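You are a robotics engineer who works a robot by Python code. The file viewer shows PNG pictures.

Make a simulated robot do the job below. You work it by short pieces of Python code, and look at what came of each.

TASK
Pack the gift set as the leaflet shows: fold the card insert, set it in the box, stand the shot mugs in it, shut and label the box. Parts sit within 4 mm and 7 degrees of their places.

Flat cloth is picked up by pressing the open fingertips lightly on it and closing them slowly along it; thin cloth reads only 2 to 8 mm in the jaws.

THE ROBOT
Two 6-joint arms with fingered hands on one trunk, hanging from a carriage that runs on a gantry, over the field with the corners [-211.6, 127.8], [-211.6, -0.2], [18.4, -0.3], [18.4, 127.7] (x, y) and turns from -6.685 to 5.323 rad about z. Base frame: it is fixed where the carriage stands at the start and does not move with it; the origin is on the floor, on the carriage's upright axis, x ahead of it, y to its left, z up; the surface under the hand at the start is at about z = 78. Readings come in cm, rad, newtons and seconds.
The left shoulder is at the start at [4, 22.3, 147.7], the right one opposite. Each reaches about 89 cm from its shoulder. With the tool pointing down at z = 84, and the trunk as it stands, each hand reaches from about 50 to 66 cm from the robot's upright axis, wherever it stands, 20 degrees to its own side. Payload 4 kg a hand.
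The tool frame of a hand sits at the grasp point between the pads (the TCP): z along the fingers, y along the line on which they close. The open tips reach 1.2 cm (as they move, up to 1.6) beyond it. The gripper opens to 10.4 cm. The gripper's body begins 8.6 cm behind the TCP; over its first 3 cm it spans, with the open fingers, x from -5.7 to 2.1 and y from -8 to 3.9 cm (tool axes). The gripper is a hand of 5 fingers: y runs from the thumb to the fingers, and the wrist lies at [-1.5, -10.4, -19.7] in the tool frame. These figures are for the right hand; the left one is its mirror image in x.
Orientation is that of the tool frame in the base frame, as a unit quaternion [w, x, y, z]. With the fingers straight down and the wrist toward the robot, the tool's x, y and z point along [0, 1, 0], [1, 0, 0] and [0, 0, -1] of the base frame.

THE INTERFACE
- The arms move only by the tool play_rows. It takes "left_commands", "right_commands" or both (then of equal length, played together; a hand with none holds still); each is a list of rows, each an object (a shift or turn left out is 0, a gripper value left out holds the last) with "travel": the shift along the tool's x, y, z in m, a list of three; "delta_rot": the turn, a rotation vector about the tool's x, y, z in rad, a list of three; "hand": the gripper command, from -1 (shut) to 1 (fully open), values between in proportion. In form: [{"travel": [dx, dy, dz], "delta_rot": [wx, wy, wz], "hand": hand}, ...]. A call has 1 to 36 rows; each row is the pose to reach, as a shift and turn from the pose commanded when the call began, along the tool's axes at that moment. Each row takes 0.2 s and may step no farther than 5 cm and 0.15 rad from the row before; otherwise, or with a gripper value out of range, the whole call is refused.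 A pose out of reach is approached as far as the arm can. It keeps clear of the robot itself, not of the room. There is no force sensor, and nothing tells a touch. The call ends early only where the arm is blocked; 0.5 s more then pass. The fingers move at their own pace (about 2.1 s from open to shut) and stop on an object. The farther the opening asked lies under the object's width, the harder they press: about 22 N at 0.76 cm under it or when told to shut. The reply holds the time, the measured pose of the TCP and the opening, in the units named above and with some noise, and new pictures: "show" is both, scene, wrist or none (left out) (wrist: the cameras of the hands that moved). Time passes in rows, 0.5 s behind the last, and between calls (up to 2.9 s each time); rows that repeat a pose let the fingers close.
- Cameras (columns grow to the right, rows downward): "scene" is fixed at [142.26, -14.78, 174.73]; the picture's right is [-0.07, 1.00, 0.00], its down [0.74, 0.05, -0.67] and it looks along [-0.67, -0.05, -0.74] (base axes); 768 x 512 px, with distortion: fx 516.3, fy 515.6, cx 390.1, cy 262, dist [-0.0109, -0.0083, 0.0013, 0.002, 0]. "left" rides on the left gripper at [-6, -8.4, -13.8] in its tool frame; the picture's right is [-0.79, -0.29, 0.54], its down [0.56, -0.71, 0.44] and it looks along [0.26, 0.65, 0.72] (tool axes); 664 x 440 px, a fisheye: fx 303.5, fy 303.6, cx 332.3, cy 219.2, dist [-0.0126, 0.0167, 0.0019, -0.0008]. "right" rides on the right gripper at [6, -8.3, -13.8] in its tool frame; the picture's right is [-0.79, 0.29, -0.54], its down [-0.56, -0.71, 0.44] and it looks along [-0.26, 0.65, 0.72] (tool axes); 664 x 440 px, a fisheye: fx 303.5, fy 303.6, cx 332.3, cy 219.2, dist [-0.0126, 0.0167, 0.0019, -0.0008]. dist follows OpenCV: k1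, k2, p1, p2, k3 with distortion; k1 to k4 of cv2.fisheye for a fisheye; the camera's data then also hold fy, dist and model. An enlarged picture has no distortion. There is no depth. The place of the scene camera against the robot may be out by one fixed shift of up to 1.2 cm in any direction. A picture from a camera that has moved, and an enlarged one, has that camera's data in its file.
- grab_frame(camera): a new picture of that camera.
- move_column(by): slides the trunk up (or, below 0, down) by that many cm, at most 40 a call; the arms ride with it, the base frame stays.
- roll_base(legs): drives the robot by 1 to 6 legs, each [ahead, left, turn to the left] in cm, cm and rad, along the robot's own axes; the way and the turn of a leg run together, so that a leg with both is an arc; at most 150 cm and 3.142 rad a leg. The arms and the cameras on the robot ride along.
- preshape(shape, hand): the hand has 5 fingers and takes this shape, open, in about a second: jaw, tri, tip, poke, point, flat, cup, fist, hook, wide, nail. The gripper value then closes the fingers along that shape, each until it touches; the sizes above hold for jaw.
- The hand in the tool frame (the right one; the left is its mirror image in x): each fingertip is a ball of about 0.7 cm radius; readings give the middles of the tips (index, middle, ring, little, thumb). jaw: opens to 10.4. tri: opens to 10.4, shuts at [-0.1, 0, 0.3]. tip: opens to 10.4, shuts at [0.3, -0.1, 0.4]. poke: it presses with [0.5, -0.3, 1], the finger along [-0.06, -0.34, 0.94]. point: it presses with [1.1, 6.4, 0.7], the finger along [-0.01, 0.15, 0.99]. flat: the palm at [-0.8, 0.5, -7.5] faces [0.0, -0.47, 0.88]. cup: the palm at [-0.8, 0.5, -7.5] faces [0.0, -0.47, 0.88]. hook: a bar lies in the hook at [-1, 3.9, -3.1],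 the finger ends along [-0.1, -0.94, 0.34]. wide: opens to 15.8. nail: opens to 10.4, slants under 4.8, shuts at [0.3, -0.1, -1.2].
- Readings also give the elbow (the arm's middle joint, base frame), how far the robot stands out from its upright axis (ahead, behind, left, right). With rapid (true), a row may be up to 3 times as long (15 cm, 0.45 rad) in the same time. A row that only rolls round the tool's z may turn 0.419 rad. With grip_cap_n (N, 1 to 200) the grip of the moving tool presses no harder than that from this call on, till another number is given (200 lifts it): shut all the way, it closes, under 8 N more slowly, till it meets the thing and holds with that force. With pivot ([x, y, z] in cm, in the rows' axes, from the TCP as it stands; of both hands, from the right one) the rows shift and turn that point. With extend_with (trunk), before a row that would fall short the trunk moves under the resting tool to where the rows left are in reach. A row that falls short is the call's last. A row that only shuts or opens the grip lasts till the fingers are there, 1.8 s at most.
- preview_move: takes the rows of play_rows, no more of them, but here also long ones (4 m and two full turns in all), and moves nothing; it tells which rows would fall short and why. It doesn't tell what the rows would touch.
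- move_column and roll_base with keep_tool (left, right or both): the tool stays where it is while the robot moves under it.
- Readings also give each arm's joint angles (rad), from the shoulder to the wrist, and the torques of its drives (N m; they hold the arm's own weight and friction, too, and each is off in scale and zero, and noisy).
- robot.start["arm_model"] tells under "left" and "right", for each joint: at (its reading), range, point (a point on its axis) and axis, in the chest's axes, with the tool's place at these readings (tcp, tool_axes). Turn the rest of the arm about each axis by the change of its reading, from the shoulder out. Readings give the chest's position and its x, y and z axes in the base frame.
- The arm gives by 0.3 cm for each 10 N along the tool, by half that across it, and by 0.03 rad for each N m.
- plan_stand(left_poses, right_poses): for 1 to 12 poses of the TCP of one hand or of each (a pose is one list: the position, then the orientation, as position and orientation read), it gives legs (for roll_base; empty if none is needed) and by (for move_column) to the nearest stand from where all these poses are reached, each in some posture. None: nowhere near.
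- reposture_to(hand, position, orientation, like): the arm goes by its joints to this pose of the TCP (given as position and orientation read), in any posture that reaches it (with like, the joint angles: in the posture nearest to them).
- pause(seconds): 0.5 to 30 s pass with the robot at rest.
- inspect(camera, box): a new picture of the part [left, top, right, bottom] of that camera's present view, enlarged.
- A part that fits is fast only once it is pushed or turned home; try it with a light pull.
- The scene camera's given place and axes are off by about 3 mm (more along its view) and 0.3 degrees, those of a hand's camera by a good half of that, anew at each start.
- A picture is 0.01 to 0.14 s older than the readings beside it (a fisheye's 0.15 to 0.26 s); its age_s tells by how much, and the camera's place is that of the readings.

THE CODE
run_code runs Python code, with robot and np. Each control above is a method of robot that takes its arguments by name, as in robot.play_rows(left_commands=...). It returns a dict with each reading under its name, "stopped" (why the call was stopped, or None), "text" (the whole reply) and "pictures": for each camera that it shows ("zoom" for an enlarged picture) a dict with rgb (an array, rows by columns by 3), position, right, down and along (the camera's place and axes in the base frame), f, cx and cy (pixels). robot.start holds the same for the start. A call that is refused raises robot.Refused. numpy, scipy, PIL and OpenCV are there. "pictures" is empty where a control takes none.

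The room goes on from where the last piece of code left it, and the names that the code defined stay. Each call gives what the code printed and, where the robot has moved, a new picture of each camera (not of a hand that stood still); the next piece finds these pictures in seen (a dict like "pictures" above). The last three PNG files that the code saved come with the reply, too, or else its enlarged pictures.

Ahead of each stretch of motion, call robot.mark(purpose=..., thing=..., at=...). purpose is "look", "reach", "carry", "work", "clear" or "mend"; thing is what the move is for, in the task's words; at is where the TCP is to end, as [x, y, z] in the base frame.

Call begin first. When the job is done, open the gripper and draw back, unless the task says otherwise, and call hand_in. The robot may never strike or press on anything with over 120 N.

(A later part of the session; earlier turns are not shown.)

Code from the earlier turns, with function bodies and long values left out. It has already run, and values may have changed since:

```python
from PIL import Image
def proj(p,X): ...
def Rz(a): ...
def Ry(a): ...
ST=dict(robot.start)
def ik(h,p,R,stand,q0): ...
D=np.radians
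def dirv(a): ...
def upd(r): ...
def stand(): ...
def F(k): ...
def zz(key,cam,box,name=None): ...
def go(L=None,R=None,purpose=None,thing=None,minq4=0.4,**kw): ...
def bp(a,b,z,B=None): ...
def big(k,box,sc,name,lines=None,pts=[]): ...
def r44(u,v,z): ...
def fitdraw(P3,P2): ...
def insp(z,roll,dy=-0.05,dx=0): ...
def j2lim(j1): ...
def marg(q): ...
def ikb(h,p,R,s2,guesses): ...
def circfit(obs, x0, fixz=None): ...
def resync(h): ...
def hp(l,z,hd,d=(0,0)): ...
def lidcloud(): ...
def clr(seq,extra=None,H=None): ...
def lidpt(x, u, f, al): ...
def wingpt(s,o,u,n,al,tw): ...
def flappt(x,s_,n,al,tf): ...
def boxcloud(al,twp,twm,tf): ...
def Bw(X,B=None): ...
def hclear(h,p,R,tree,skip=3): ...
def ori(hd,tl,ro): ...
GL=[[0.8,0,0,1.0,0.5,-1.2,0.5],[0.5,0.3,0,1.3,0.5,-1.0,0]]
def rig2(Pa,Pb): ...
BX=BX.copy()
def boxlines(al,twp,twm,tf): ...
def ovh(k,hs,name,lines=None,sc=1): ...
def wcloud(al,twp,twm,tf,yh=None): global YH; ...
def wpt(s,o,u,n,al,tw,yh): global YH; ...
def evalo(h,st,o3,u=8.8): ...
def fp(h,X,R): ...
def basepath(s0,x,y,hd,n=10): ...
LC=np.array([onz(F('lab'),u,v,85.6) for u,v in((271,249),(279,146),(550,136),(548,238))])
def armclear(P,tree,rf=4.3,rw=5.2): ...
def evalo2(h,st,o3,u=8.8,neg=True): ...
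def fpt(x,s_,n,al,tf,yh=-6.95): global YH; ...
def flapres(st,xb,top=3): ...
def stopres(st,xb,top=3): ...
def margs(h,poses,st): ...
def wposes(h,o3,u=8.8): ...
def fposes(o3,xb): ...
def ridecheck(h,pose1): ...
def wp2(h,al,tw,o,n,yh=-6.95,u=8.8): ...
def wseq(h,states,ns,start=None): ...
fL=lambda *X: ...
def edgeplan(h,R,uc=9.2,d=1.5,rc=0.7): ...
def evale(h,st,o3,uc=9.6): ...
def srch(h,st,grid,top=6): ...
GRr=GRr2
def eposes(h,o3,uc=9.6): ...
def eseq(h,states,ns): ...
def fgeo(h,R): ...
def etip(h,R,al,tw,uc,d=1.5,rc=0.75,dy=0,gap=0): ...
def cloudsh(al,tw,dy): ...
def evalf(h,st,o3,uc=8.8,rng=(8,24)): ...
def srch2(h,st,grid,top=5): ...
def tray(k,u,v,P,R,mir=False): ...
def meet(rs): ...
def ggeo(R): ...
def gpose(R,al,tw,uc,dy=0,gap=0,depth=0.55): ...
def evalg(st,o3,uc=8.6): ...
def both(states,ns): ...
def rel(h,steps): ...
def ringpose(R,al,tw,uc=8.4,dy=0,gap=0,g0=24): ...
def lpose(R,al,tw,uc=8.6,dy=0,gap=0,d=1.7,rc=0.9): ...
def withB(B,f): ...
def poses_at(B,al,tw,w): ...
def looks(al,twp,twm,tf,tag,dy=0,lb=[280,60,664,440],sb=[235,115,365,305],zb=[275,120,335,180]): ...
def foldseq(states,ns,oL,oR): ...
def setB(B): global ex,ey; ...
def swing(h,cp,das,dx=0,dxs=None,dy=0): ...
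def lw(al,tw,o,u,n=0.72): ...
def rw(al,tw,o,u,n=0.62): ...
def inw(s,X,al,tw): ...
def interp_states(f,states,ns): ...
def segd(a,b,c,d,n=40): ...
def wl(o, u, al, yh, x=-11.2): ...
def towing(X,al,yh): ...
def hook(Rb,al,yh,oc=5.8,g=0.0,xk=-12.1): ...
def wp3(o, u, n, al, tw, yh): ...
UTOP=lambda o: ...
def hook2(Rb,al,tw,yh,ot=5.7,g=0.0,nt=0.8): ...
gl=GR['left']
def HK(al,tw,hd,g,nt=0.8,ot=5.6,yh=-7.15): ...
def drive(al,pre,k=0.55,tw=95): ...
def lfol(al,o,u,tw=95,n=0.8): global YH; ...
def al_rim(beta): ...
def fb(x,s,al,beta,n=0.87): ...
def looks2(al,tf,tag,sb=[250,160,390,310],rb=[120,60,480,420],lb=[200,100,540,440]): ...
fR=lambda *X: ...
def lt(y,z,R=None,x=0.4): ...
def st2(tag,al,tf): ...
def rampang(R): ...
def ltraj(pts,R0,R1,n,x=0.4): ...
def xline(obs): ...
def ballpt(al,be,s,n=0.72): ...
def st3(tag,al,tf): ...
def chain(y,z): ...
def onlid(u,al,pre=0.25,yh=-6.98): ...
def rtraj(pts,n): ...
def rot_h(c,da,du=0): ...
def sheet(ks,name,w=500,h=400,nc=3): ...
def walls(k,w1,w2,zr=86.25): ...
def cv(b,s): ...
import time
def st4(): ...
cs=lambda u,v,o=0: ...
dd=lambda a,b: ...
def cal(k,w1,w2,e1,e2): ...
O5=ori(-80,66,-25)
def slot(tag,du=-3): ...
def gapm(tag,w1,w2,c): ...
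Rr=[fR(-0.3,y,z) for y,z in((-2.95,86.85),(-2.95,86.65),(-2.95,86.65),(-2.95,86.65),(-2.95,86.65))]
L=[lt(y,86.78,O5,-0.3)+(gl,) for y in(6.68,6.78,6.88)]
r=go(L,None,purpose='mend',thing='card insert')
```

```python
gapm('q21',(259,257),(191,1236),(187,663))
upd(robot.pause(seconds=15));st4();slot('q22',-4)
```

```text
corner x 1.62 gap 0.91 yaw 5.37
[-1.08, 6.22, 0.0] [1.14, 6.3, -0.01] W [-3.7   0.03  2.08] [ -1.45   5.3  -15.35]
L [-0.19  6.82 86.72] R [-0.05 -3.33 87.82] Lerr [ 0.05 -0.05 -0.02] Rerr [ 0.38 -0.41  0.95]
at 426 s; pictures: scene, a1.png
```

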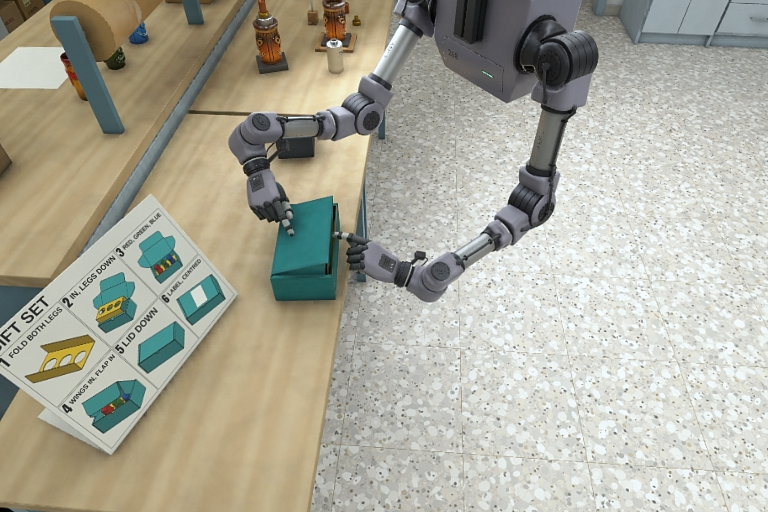

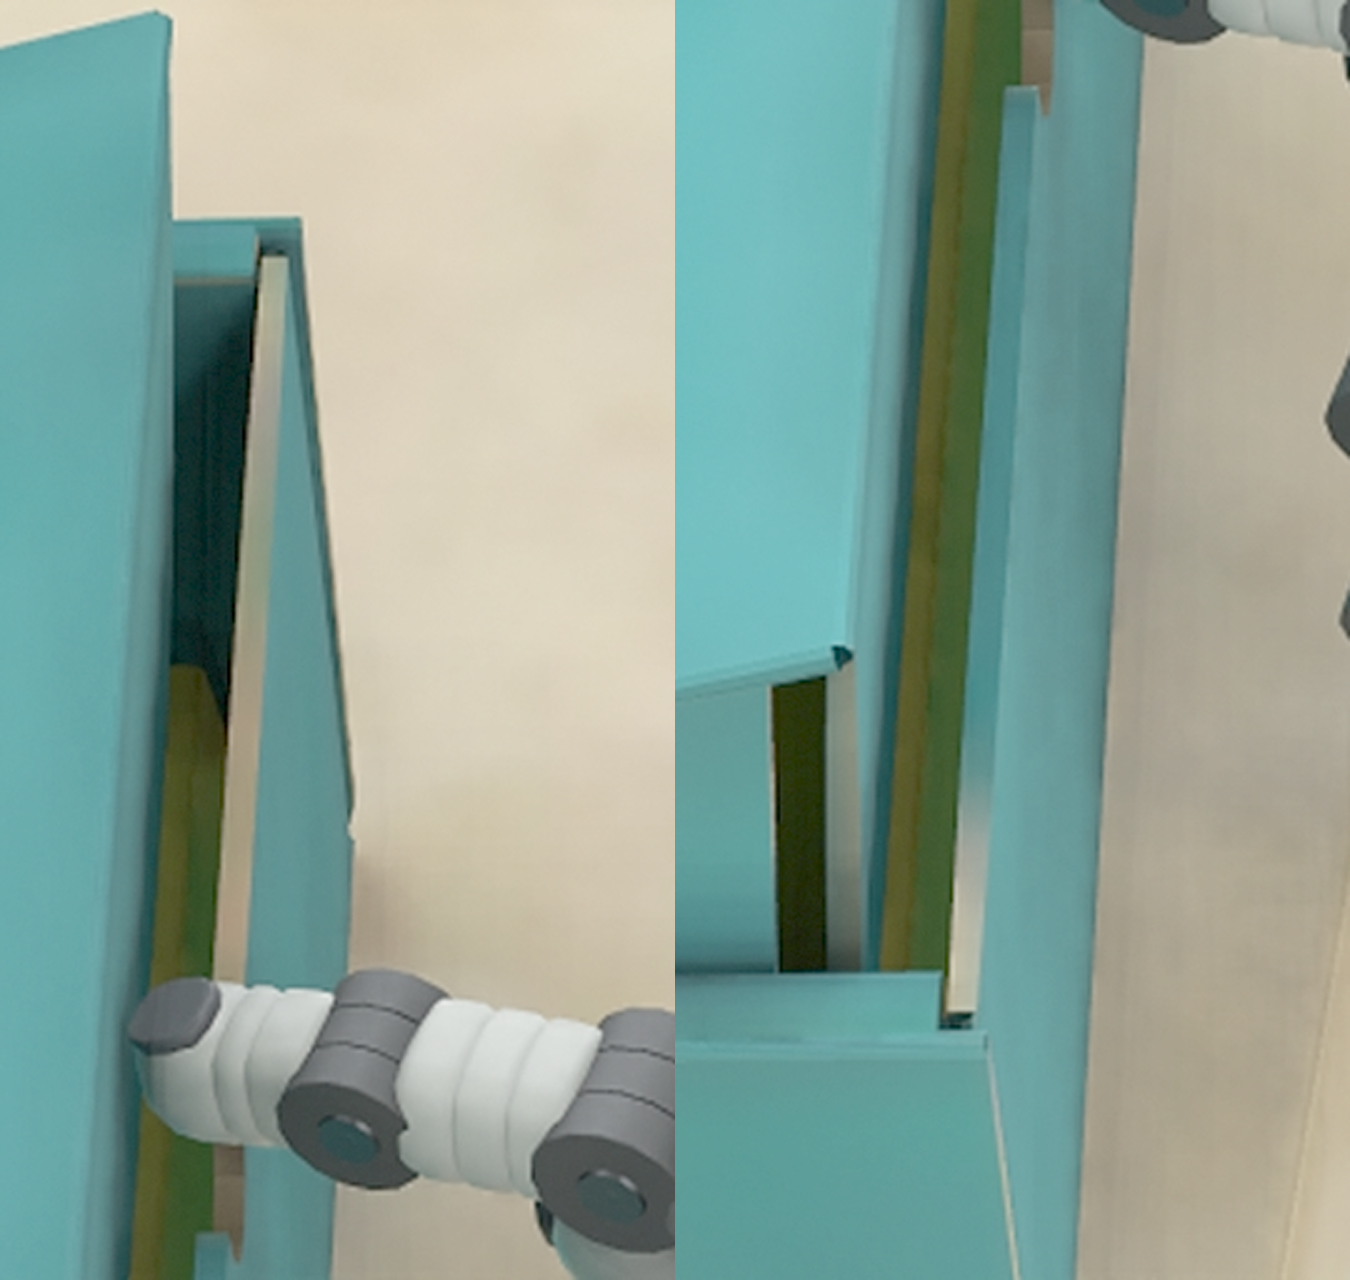

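```python
gapm('q22',(263,257),(196,1236),(201,664))
r=go([lt(7.1,86.85,O5,-0.3)+(gl,)],None,purpose='mend',thing='card insert')
upd(robot.pause(seconds=10));st4();slot('q23',-4)
```

```text
corner x 1.64 gap 0.81 yaw 5.4
left pos [ 56.46 -31.3   80.92] err [ 0.06 -0.05 -0.02] rot err [ 0.001  0.    -0.005] gap 0.0 
   q [0.04, 0.131, 0.0, 1.454, 2.075, -0.96, -1.674] tau [9.56, 1.46, -0.45, 6.69, 1.31, -0.4, -0.05] elb [43.96, 14.06, 89.29]
[-1.08, 6.22, 0.0] [1.14, 6.3, -0.01] W [-3.34  0.52  2.23] [ -1.51   5.07 -16.65]
L [-0.19  7.06 86.76] R [-0.03 -3.35 87.88] Lerr [ 0.05 -0.04 -0.05] Rerr [ 0.41 -0.42  1.  ]
at 437 s; pictures: scene, right, a1.png
```

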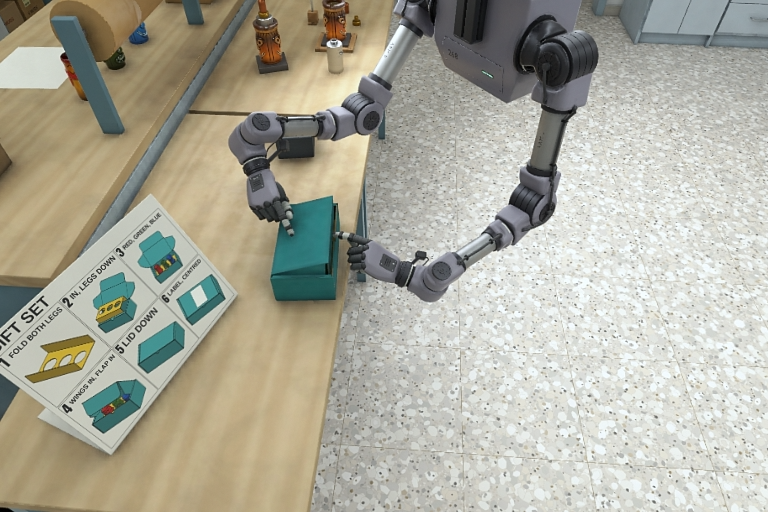

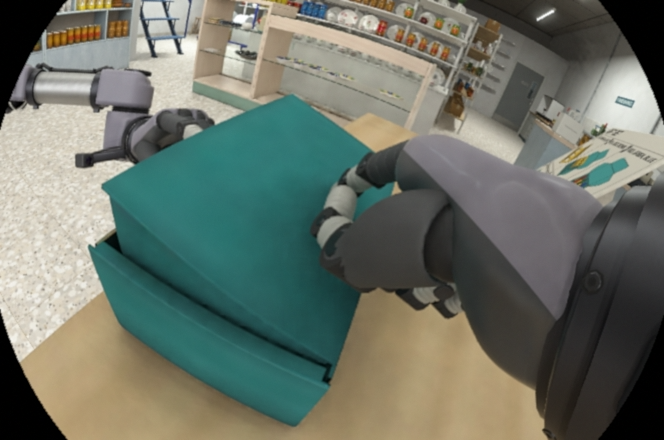

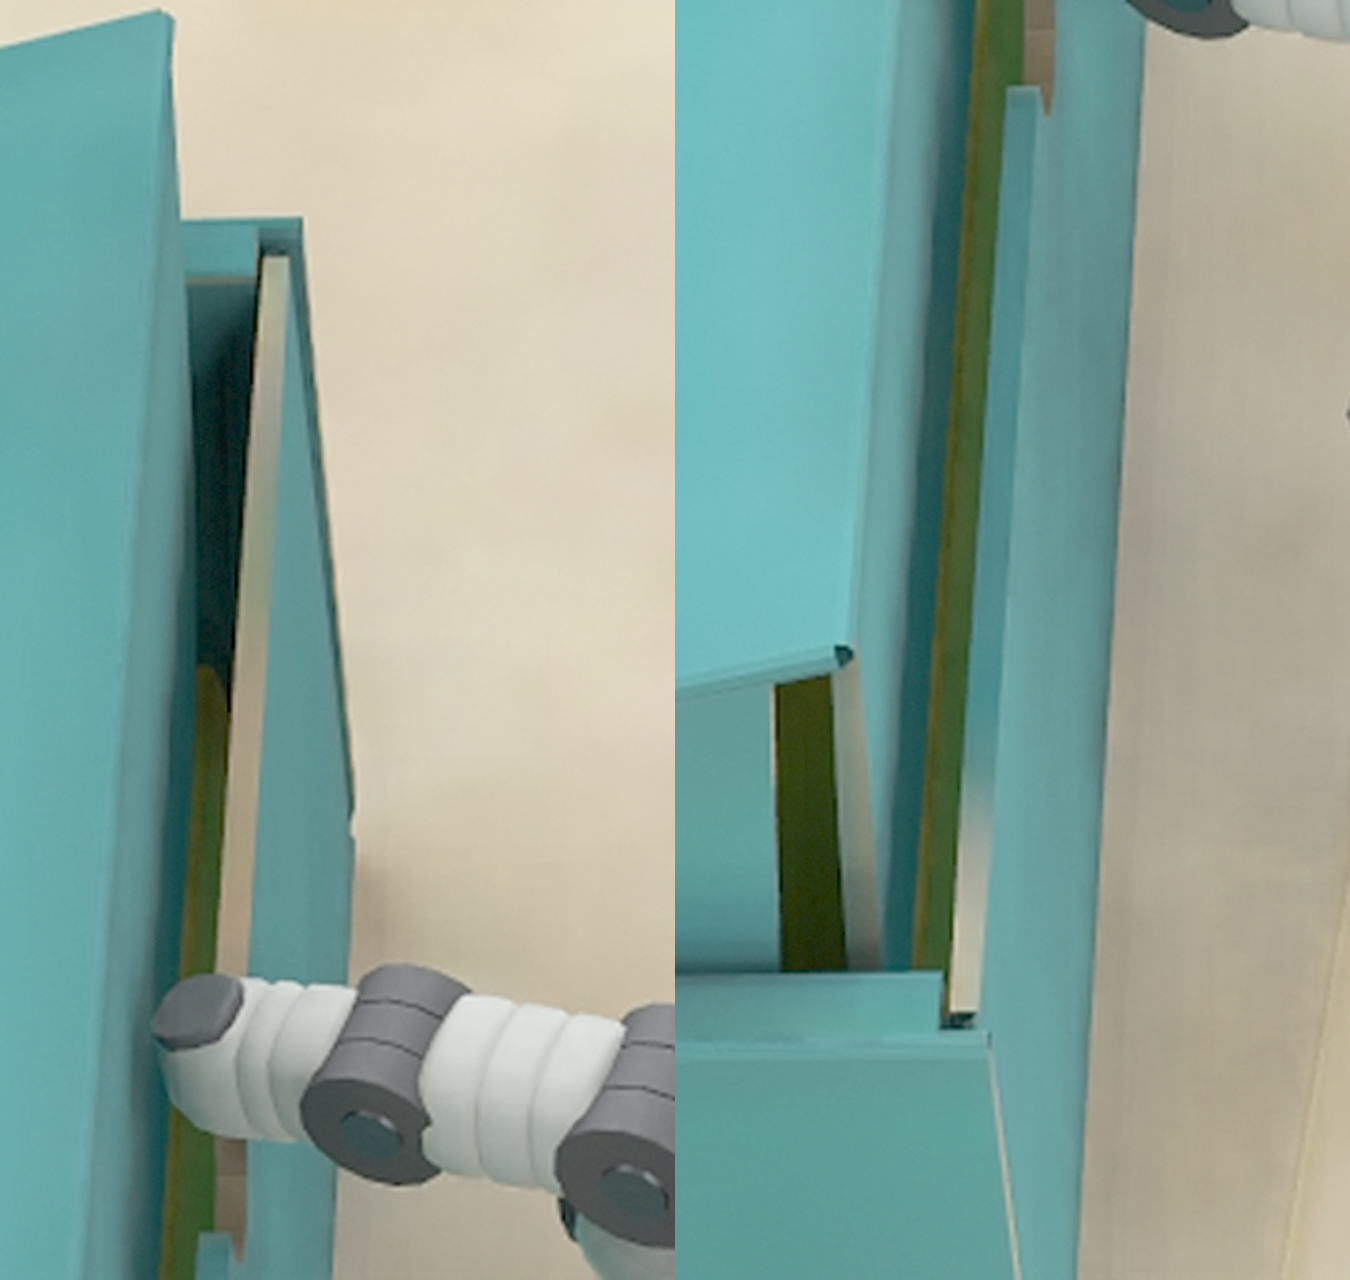

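```python
gapm('q23',(264,257),(198,1236),(213,664))
upd(robot.pause(seconds=7));slot('q24',-4);Image.open('a1.png').save('a2.png')
Rr=[fR(-0.3,y,z) for y,z in((-3.15,87.3),(-3.3,87.9),(-3.3,88.3))]
L=[lt(y,z,O5,-0.3)+(gl,) for y,z in((7.2,86.9),(7.6,87.0),(7.9,87.0))]
r=go(L,Rr,purpose='mend',thing='card insert')
if r is not None:
    st4();slot('q25',-4)
```

```text
corner x 1.64 gap 0.7 yaw 5.44
left pos [ 56.35 -30.55  81.09] err [ 0.03 -0.1  -0.  ] rot err [-0.001  0.002 -0.003] gap 0.0 
   q [0.024, 0.141, 0.0, 1.475, 2.082, -0.956, -1.669] tau [9.25, 1.19, -0.44, 6.78, 1.18, -0.37, -0.01] elb [43.91, 14.44, 89.65]
right pos [ 50.99 -45.88  86.59] err [ 0.08 -0.03  0.02] rot err [-0.001 -0.     0.001] gap 9.6 
   q [0.651, -0.059, 0.0, 1.29, 0.864, -1.663, -0.702] tau [19.28, -1.82, 0.02, 7.57, 0.42, 0.34, 0.1] elb [20.6, -30.9, 97.55]
[-1.08, 6.22, 0.0] [1.11, 6.16, -0.04] W [-3.83  0.23  1.82] [ 1.43  1.95 -0.09]
L [-0.21  7.79 86.96] R [-0.39 -3.29 88.31] Lerr [ 0.03 -0.1  -0.  ] Rerr [ 0.08 -0.03  0.02]
at 446 s; pictures: scene, right, left, a2.png, a1.png
```

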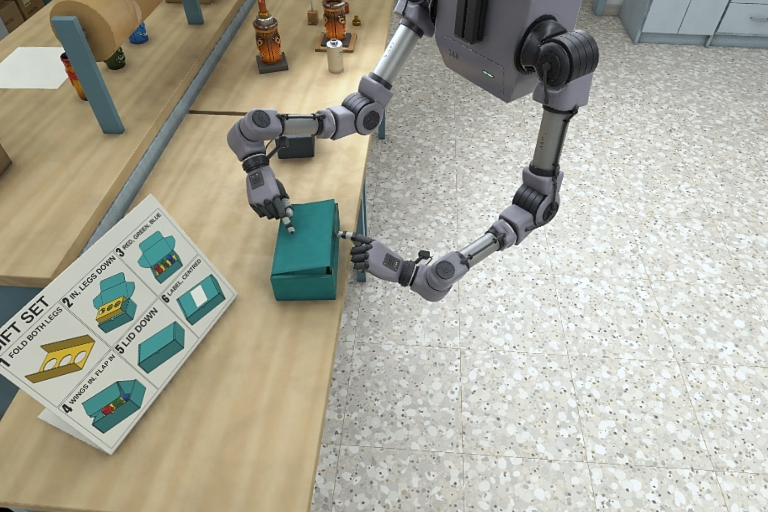

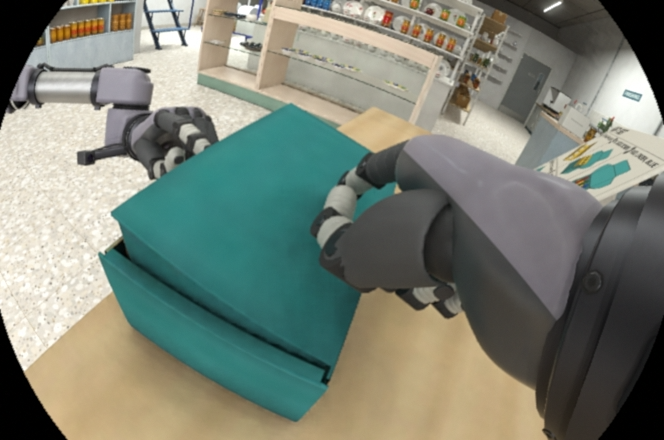

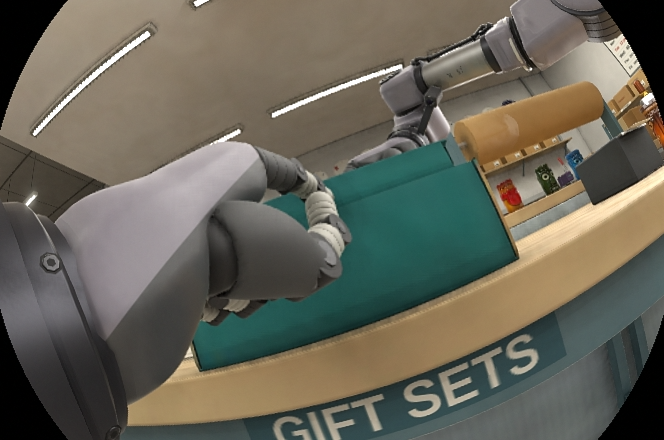

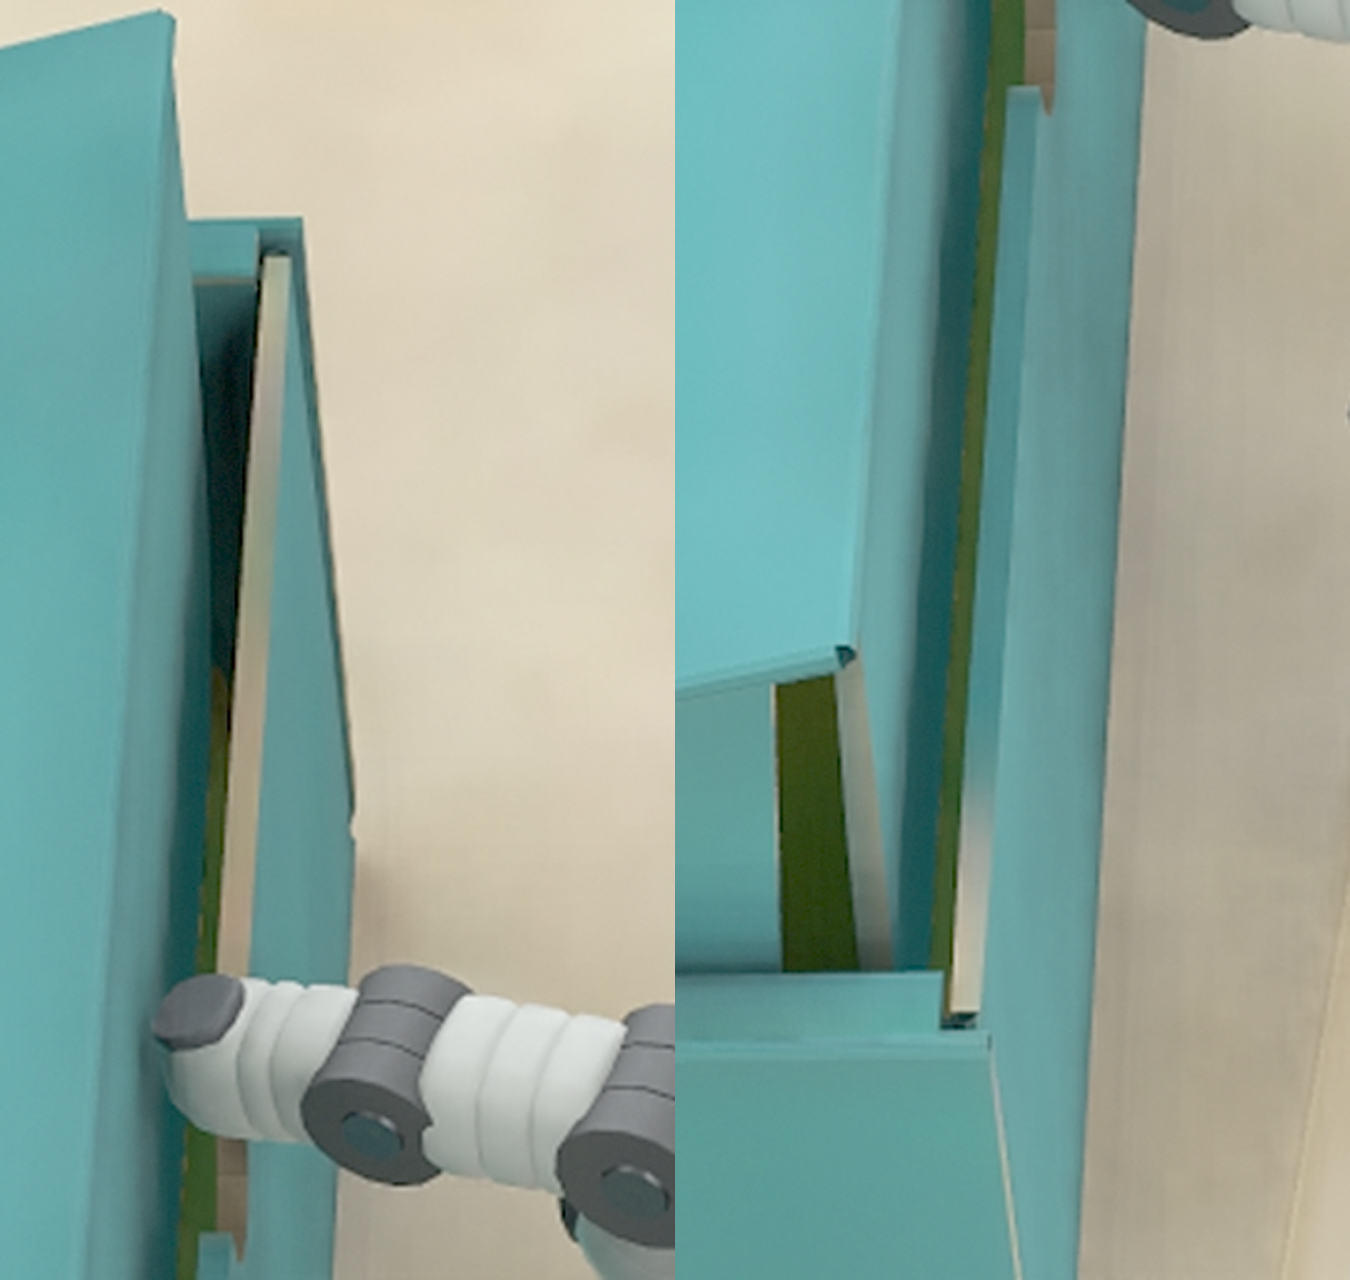

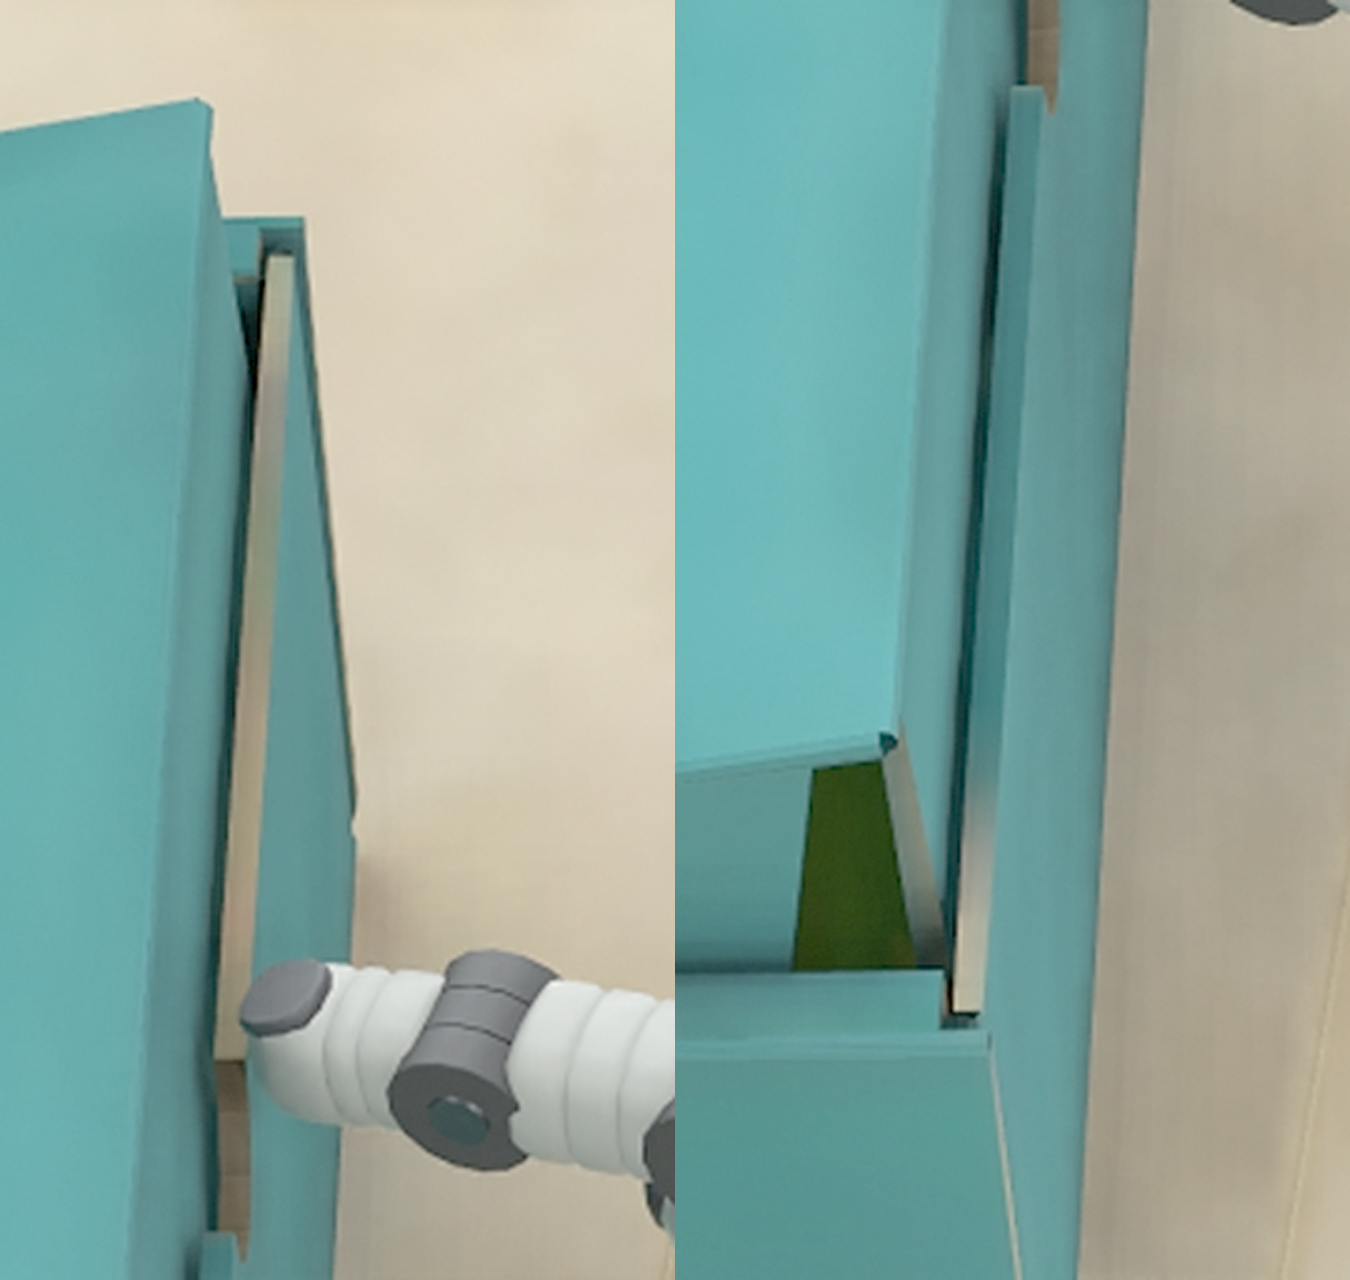

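```python
Rr=rtraj([(-0.3,-3.3,88.3),(-0.3,0,89.0),(-0.3,2.6,89.3),(-0.3,3.2,88.9)],5)+[fR(-0.3,y,z) for y,z in((3.35,88.3),(3.45,87.8),(3.5,87.3),(3.5,86.9),(3.5,86.6))]
print(margs('right',[(p,R) for p,R,g in Rr[3::3]],stand()))
r=go(None,Rr,purpose='work',thing='lid')
if r is not None:
    st4();looks2(90,90,'q26',lb=[180,60,560,400]);zz('q26z','scene',[260,190,370,310],'a1.png')
```

```text
(np.float64(0.20556638092515067), np.float64(15.505789435399517))
right pos [ 50.29 -39.06  85.01] err [0.04 0.02 0.14] rot err [-0.001 -0.006 -0.   ] gap 0.01 
   q [0.464, -0.169, 0.0, 1.534, 0.761, -1.702, -0.661] tau [15.04, -2.55, 0.11, 6.32, -0.02, 0.19, 0.03] elb [19.85, -24.52, 94.63]
[-1.08, 6.22, 0.0] [1.2, 6.44, -0.01] W [-3.41  1.09  2.23] [ 2.28  4.49 -5.68]
L [-0.21  7.78 86.94] R [-0.17  3.67 86.83] Lerr [ 0.03 -0.1  -0.02] Rerr [0.04 0.02 0.14]
at 448 s; pictures: scene, right, o2.png, o3.png, a1.png
```

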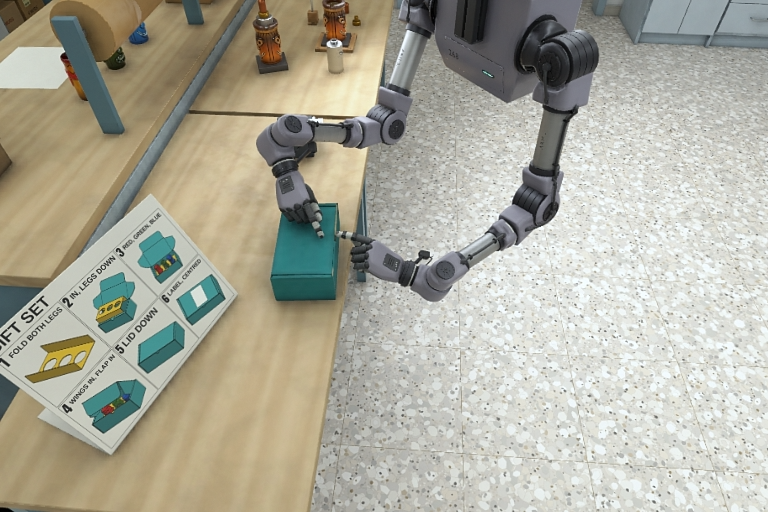

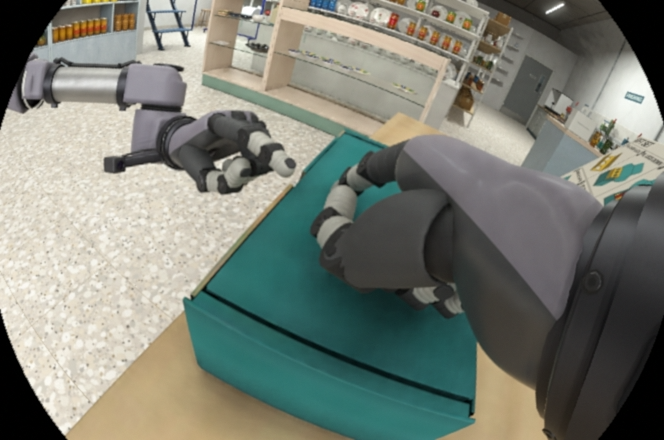

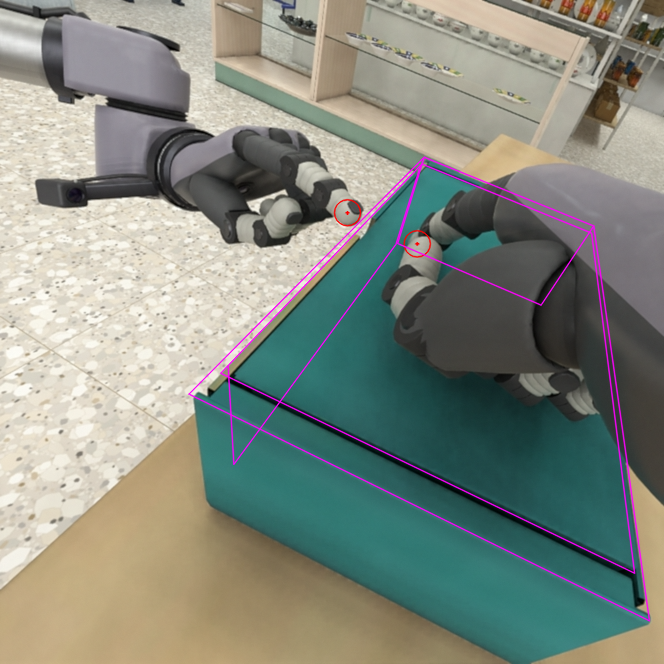

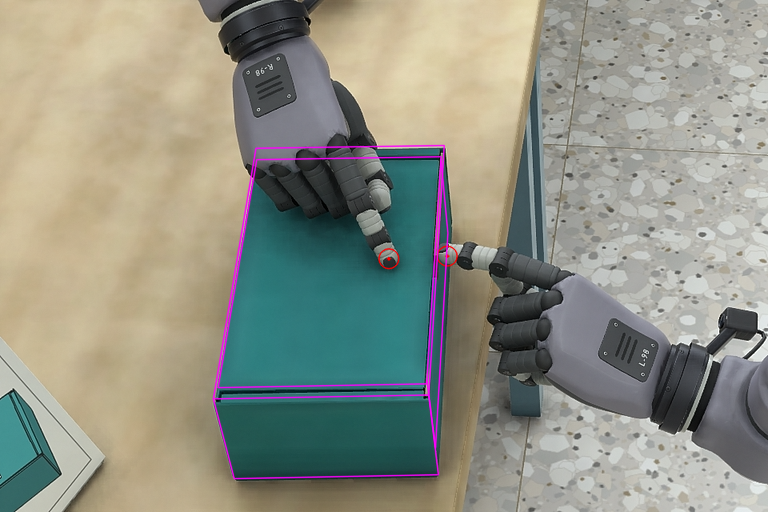

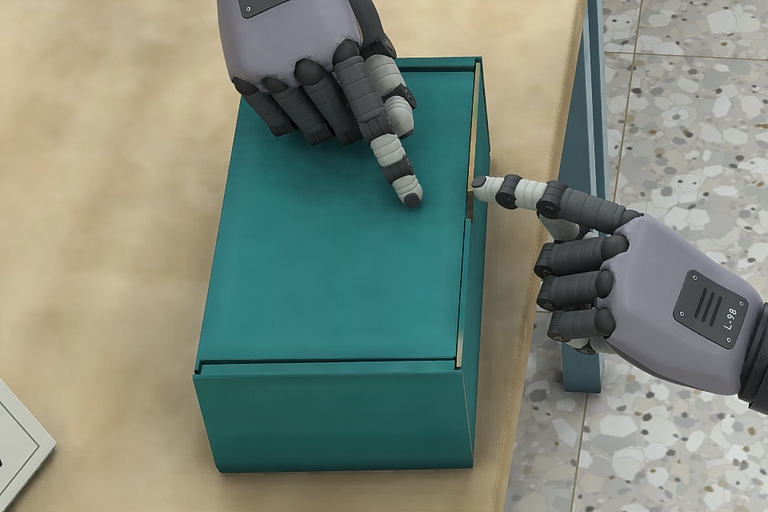

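```python
for k,n_ in(('lab2','a1.png'),('lab3','a2.png')): Image.fromarray(F(k)['rgb']).save(n_)
zz('leaf6','scene',[170,255,240,335],'a3.png')
print(LC,F('lab2')['position'],F('lab3')['position'])
```

```text
[[ 13.16442678 -55.07227262  85.6       ]
 [  5.62008777 -56.31040613  85.6       ]
 [  3.98744912 -44.94272402  85.6       ]
 [ 11.52120165 -43.82979795  85.6       ]] [ 33.30615308 -32.83982677 102.86347059] [142.39965864 -14.59431034 174.39616863]
at 448 s; pictures: a1.png, a2.png, a3.png
```

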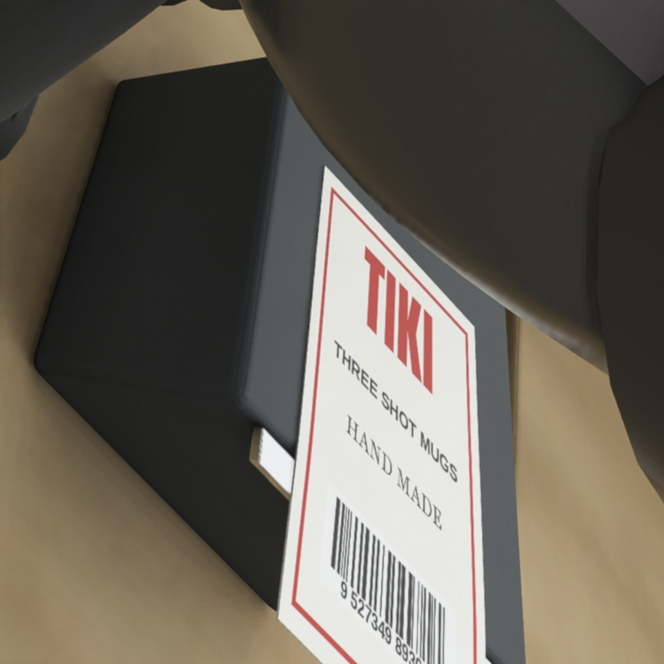

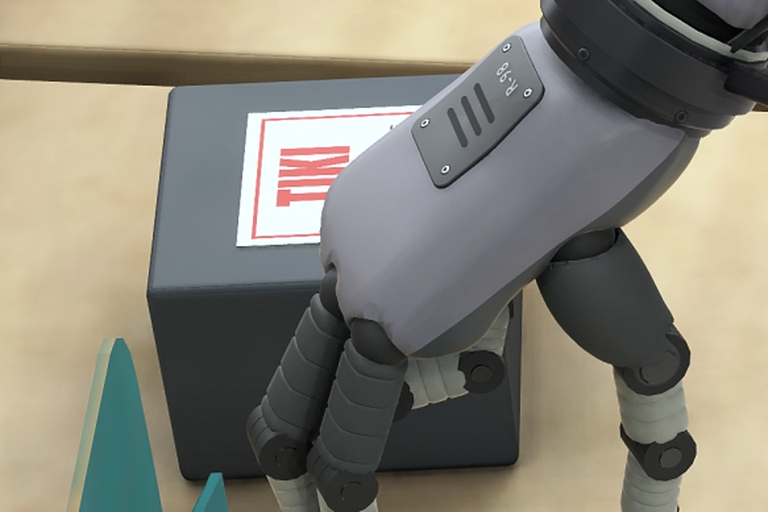

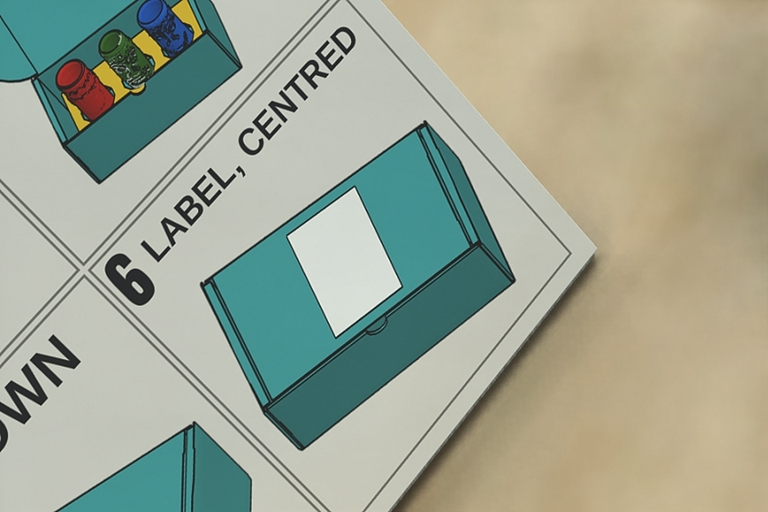

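```python
zz('lb0','left',[560,110,664,214],'a1.png')
big('q8c',[500,100,664,320],4,'a2.png')
for k in('p7l','p8l','q6l','p3l'): print(k,proj(F(k),LC).round(0).tolist())
big('q6l',[420,90,640,220],6,'a2.png',lines=[np.vstack([LC,LC[:1]])]);big('p0l',[470,40,664,160],6,'a3.png')
```

```text
p7l [[626.0, 201.0], [678.0, 200.0], [823.0, 212.0], [768.0, 214.0]]
p8l [[605.0, 319.0], [640.0, 318.0], [740.0, 327.0], [702.0, 328.0]]
q6l [[482.0, 116.0], [515.0, 112.0], [608.0, 150.0], [577.0, 157.0]]
p3l [[661.0, 203.0], [717.0, 201.0], [871.0, 219.0], [810.0, 222.0]]
at 448 s; pictures: a1.png, a2.png, a3.png
```

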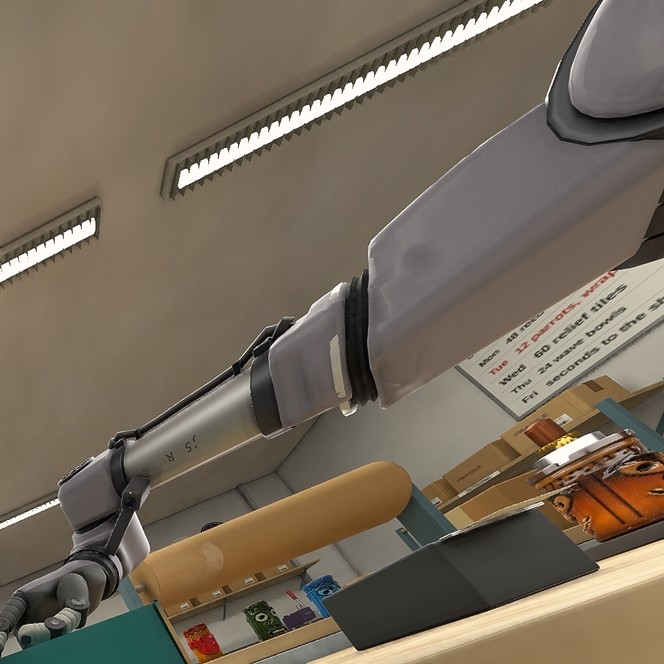

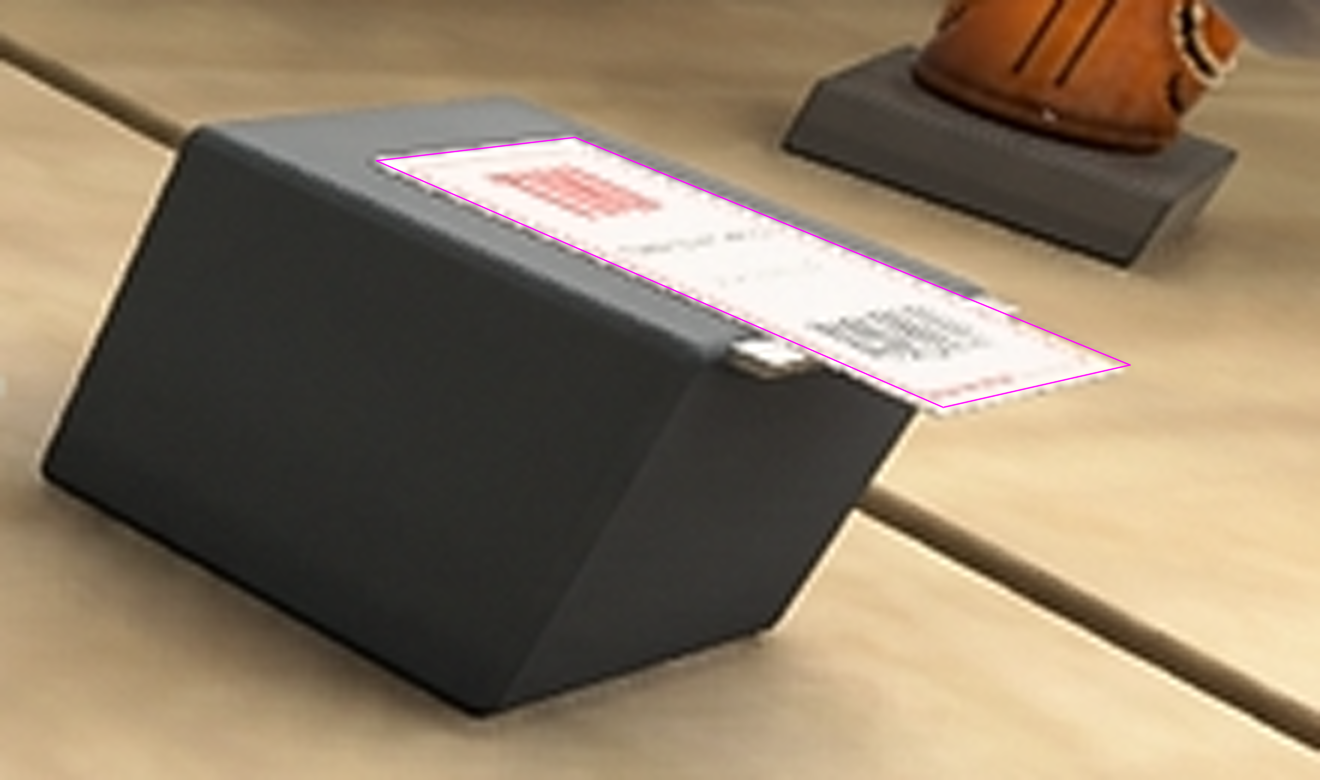

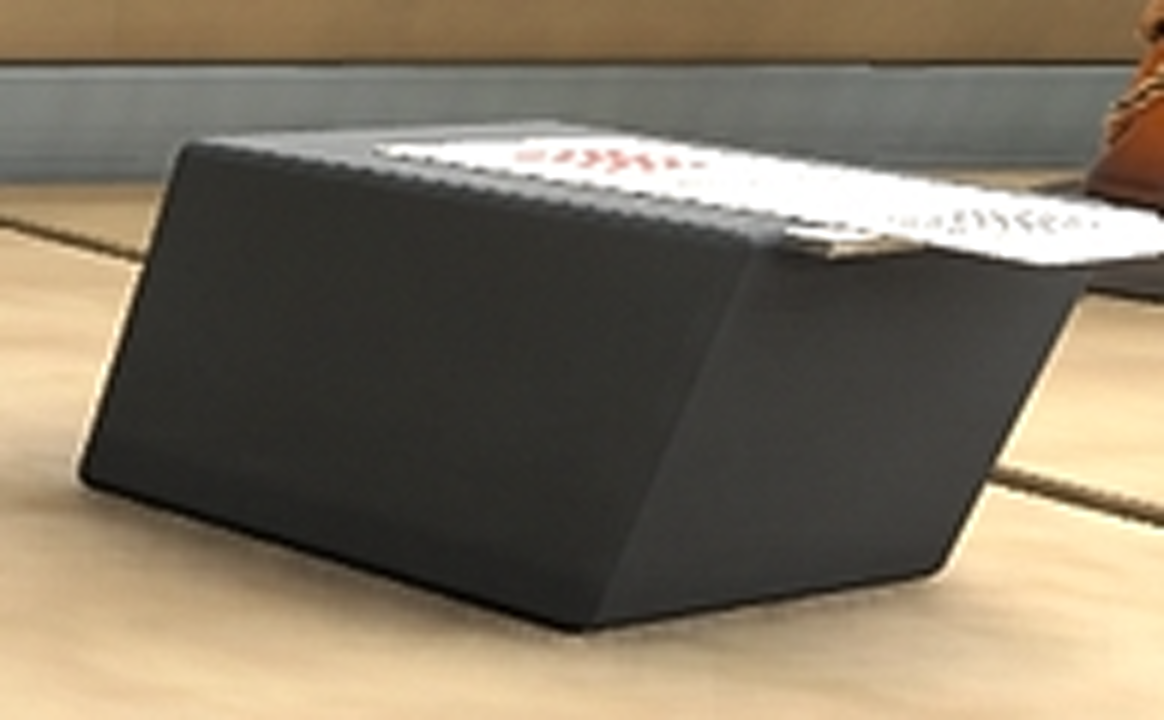

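```python
print(stand(),ST['trunk travel left (down, up)'] if 'trunk travel left (down, up)' in ST else [k for k in ST])
print(np.round(GL,2),np.round(GRr,2))
```

```text
(18.05, 3.1, -0.867, 123.48) [-40.8, 39.2]
[[ 0.8  0.   0.   1.   0.5 -1.2  0.5]
 [ 0.5  0.3  0.   1.3  0.5 -1.   0. ]] [[ 0.2  0.1  0.   1.7  0.8 -1.2 -1. ]
 [ 0.3  0.   0.   1.8  0.3 -1.3 -0.5]
 [ 0.3  0.3  0.   1.8  0.5 -1.6 -0.8]
 [ 0.5  0.3  0.   1.5  1.  -1.5 -1.5]]
at 448 s; pictures: none, as the robot has not moved
```

```python
def pinchR(hd,pitch,up=True):
    z=dirv(hd)*np.cos(D(pitch))+np.array([0,0,-1.])*np.sin(D(pitch));y=np.array([0,0,-1. if up else 1.]);y=y-z*(y@z);y/=np.linalg.norm(y)
    return np.column_stack([np.cross(y,z),y,z])
LA=(LC[2]+LC[3])/2;LB=(LC[0]+LC[1])/2;ul=(LB-LA)/np.linalg.norm(LB-LA);hl=np.degrees(np.arctan2(ul[1],ul[0]));print(LA,LB,hl,np.linalg.norm(LB-LA))
def pickplace(psi,pit,up,th=15,dep=1.1):
    R=pinchR(hl+psi,pit,up);p=LA+ul*dep-R[:,2]*0.35
    Rl=Rz(D(hl));Rb=Rz(D(BX[2]-90))@Ry(D(th));far=bp(0,-5.75,86.35)
    return (p,R),(far+Rb@Rl.T@(p-LB),Rb@Rl.T@R)
rng=np.random.default_rng(0)
def allik(h,p,R,st,n=14):
    out=[]
    for i in range(n):
        g=np.array([rng.uniform(-.5,1.5),rng.uniform(0,1),0,rng.uniform(.8,2.2),rng.uniform(-2.7,2.7),rng.uniform(-1.7,1.7),rng.uniform(-2.7,2.7)])
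        q,e,P=ik(h,p,R,st,g)
        if e<0.1 and not any(np.abs(q-o[1]).max()<0.1 for o in out): out.append((round(marg(q),2),q.round(2),round(P[3][2],0)))
    return sorted(out,key=lambda o:-o[0])
t0=time.time();st=stand()
for h in('left','right'):
  for psi in(-50,-25,0,25,50):
    a,b=pickplace(psi,5,True)
    print(h,psi,'pick',allik(h,*a,st)[:2],'\n      place',allik(h,*b,st)[:2])
print(time.time()-t0, ST['left_joint angles'],ST['right_joint angles'])
```

```text
[  7.75432538 -44.38626099  85.6       ] [  9.39225728 -55.69133937  85.6       ] -81.75608799033598 11.423117712225828
left -50 pick [] 
      place [(np.float64(0.1), array([ 0.56,  0.06,  0.  ,  1.25, -2.37,  1.85, -1.22]), np.float64(96.0))]
left -25 pick [] 
      place [(np.float64(0.23), array([ 0.36,  0.01,  0.  ,  1.64, -2.57,  1.72, -0.83]), np.float64(92.0)), (np.float64(-0.49), array([ 0.35, -0.35,  0.  ,  1.8 ,  0.22, -1.88,  2.32]), np.float64(94.0))]
left 0 pick [] 
      place []
left 25 pick [] 
      place []
left 50 pick [] 
      place []
right -50 pick [(np.float64(0.08), array([-0.23,  0.12,  0.  ,  2.32,  2.39,  1.87,  1.15]), np.float64(90.0)), (np.float64(-0.59), array([-0.22, -0.27,  0.  ,  1.99, -1.07, -1.52, -1.88]), np.float64(90.0))] 
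      place []
right -25 pick [(np.float64(-0.0), array([-0.46,  0.38,  0.  ,  2.45,  2.7 ,  1.63,  1.13]), np.float64(94.0)), (np.float64(-0.63), array([-0.46, -0.26,  0.  ,  2.2 , -0.88, -1.17, -2.21]), np.float64(92.0))] 
      place []
right 0 pick [(np.float64(0.1), array([-0.69, -0.  ,  0.  ,  2.35, -0.5 , -0.97, -2.45]), np.float64(95.0))] 
      place []
right 25 pick [(np.float64(0.13), array([-1.01,  0.68,  0.  ,  2.32, -0.42, -0.63, -2.04]), np.float64(107.0)), (np.float64(-0.03), array([-1.04,  1.54,  0.  ,  2.48,  2.78,  1.03,  1.84]), np.float64(120.0))] 
      place []
right 50 pick [] 
      place []
6.444819927215576 [0.024, 0.141, 0.0, 1.475, 2.082, -0.956, -1.669] [0.464, -0.169, 0.0, 1.534, 0.761, -1.702, -0.661]
at 448 s; pictures: none, as the robot has not moved
```

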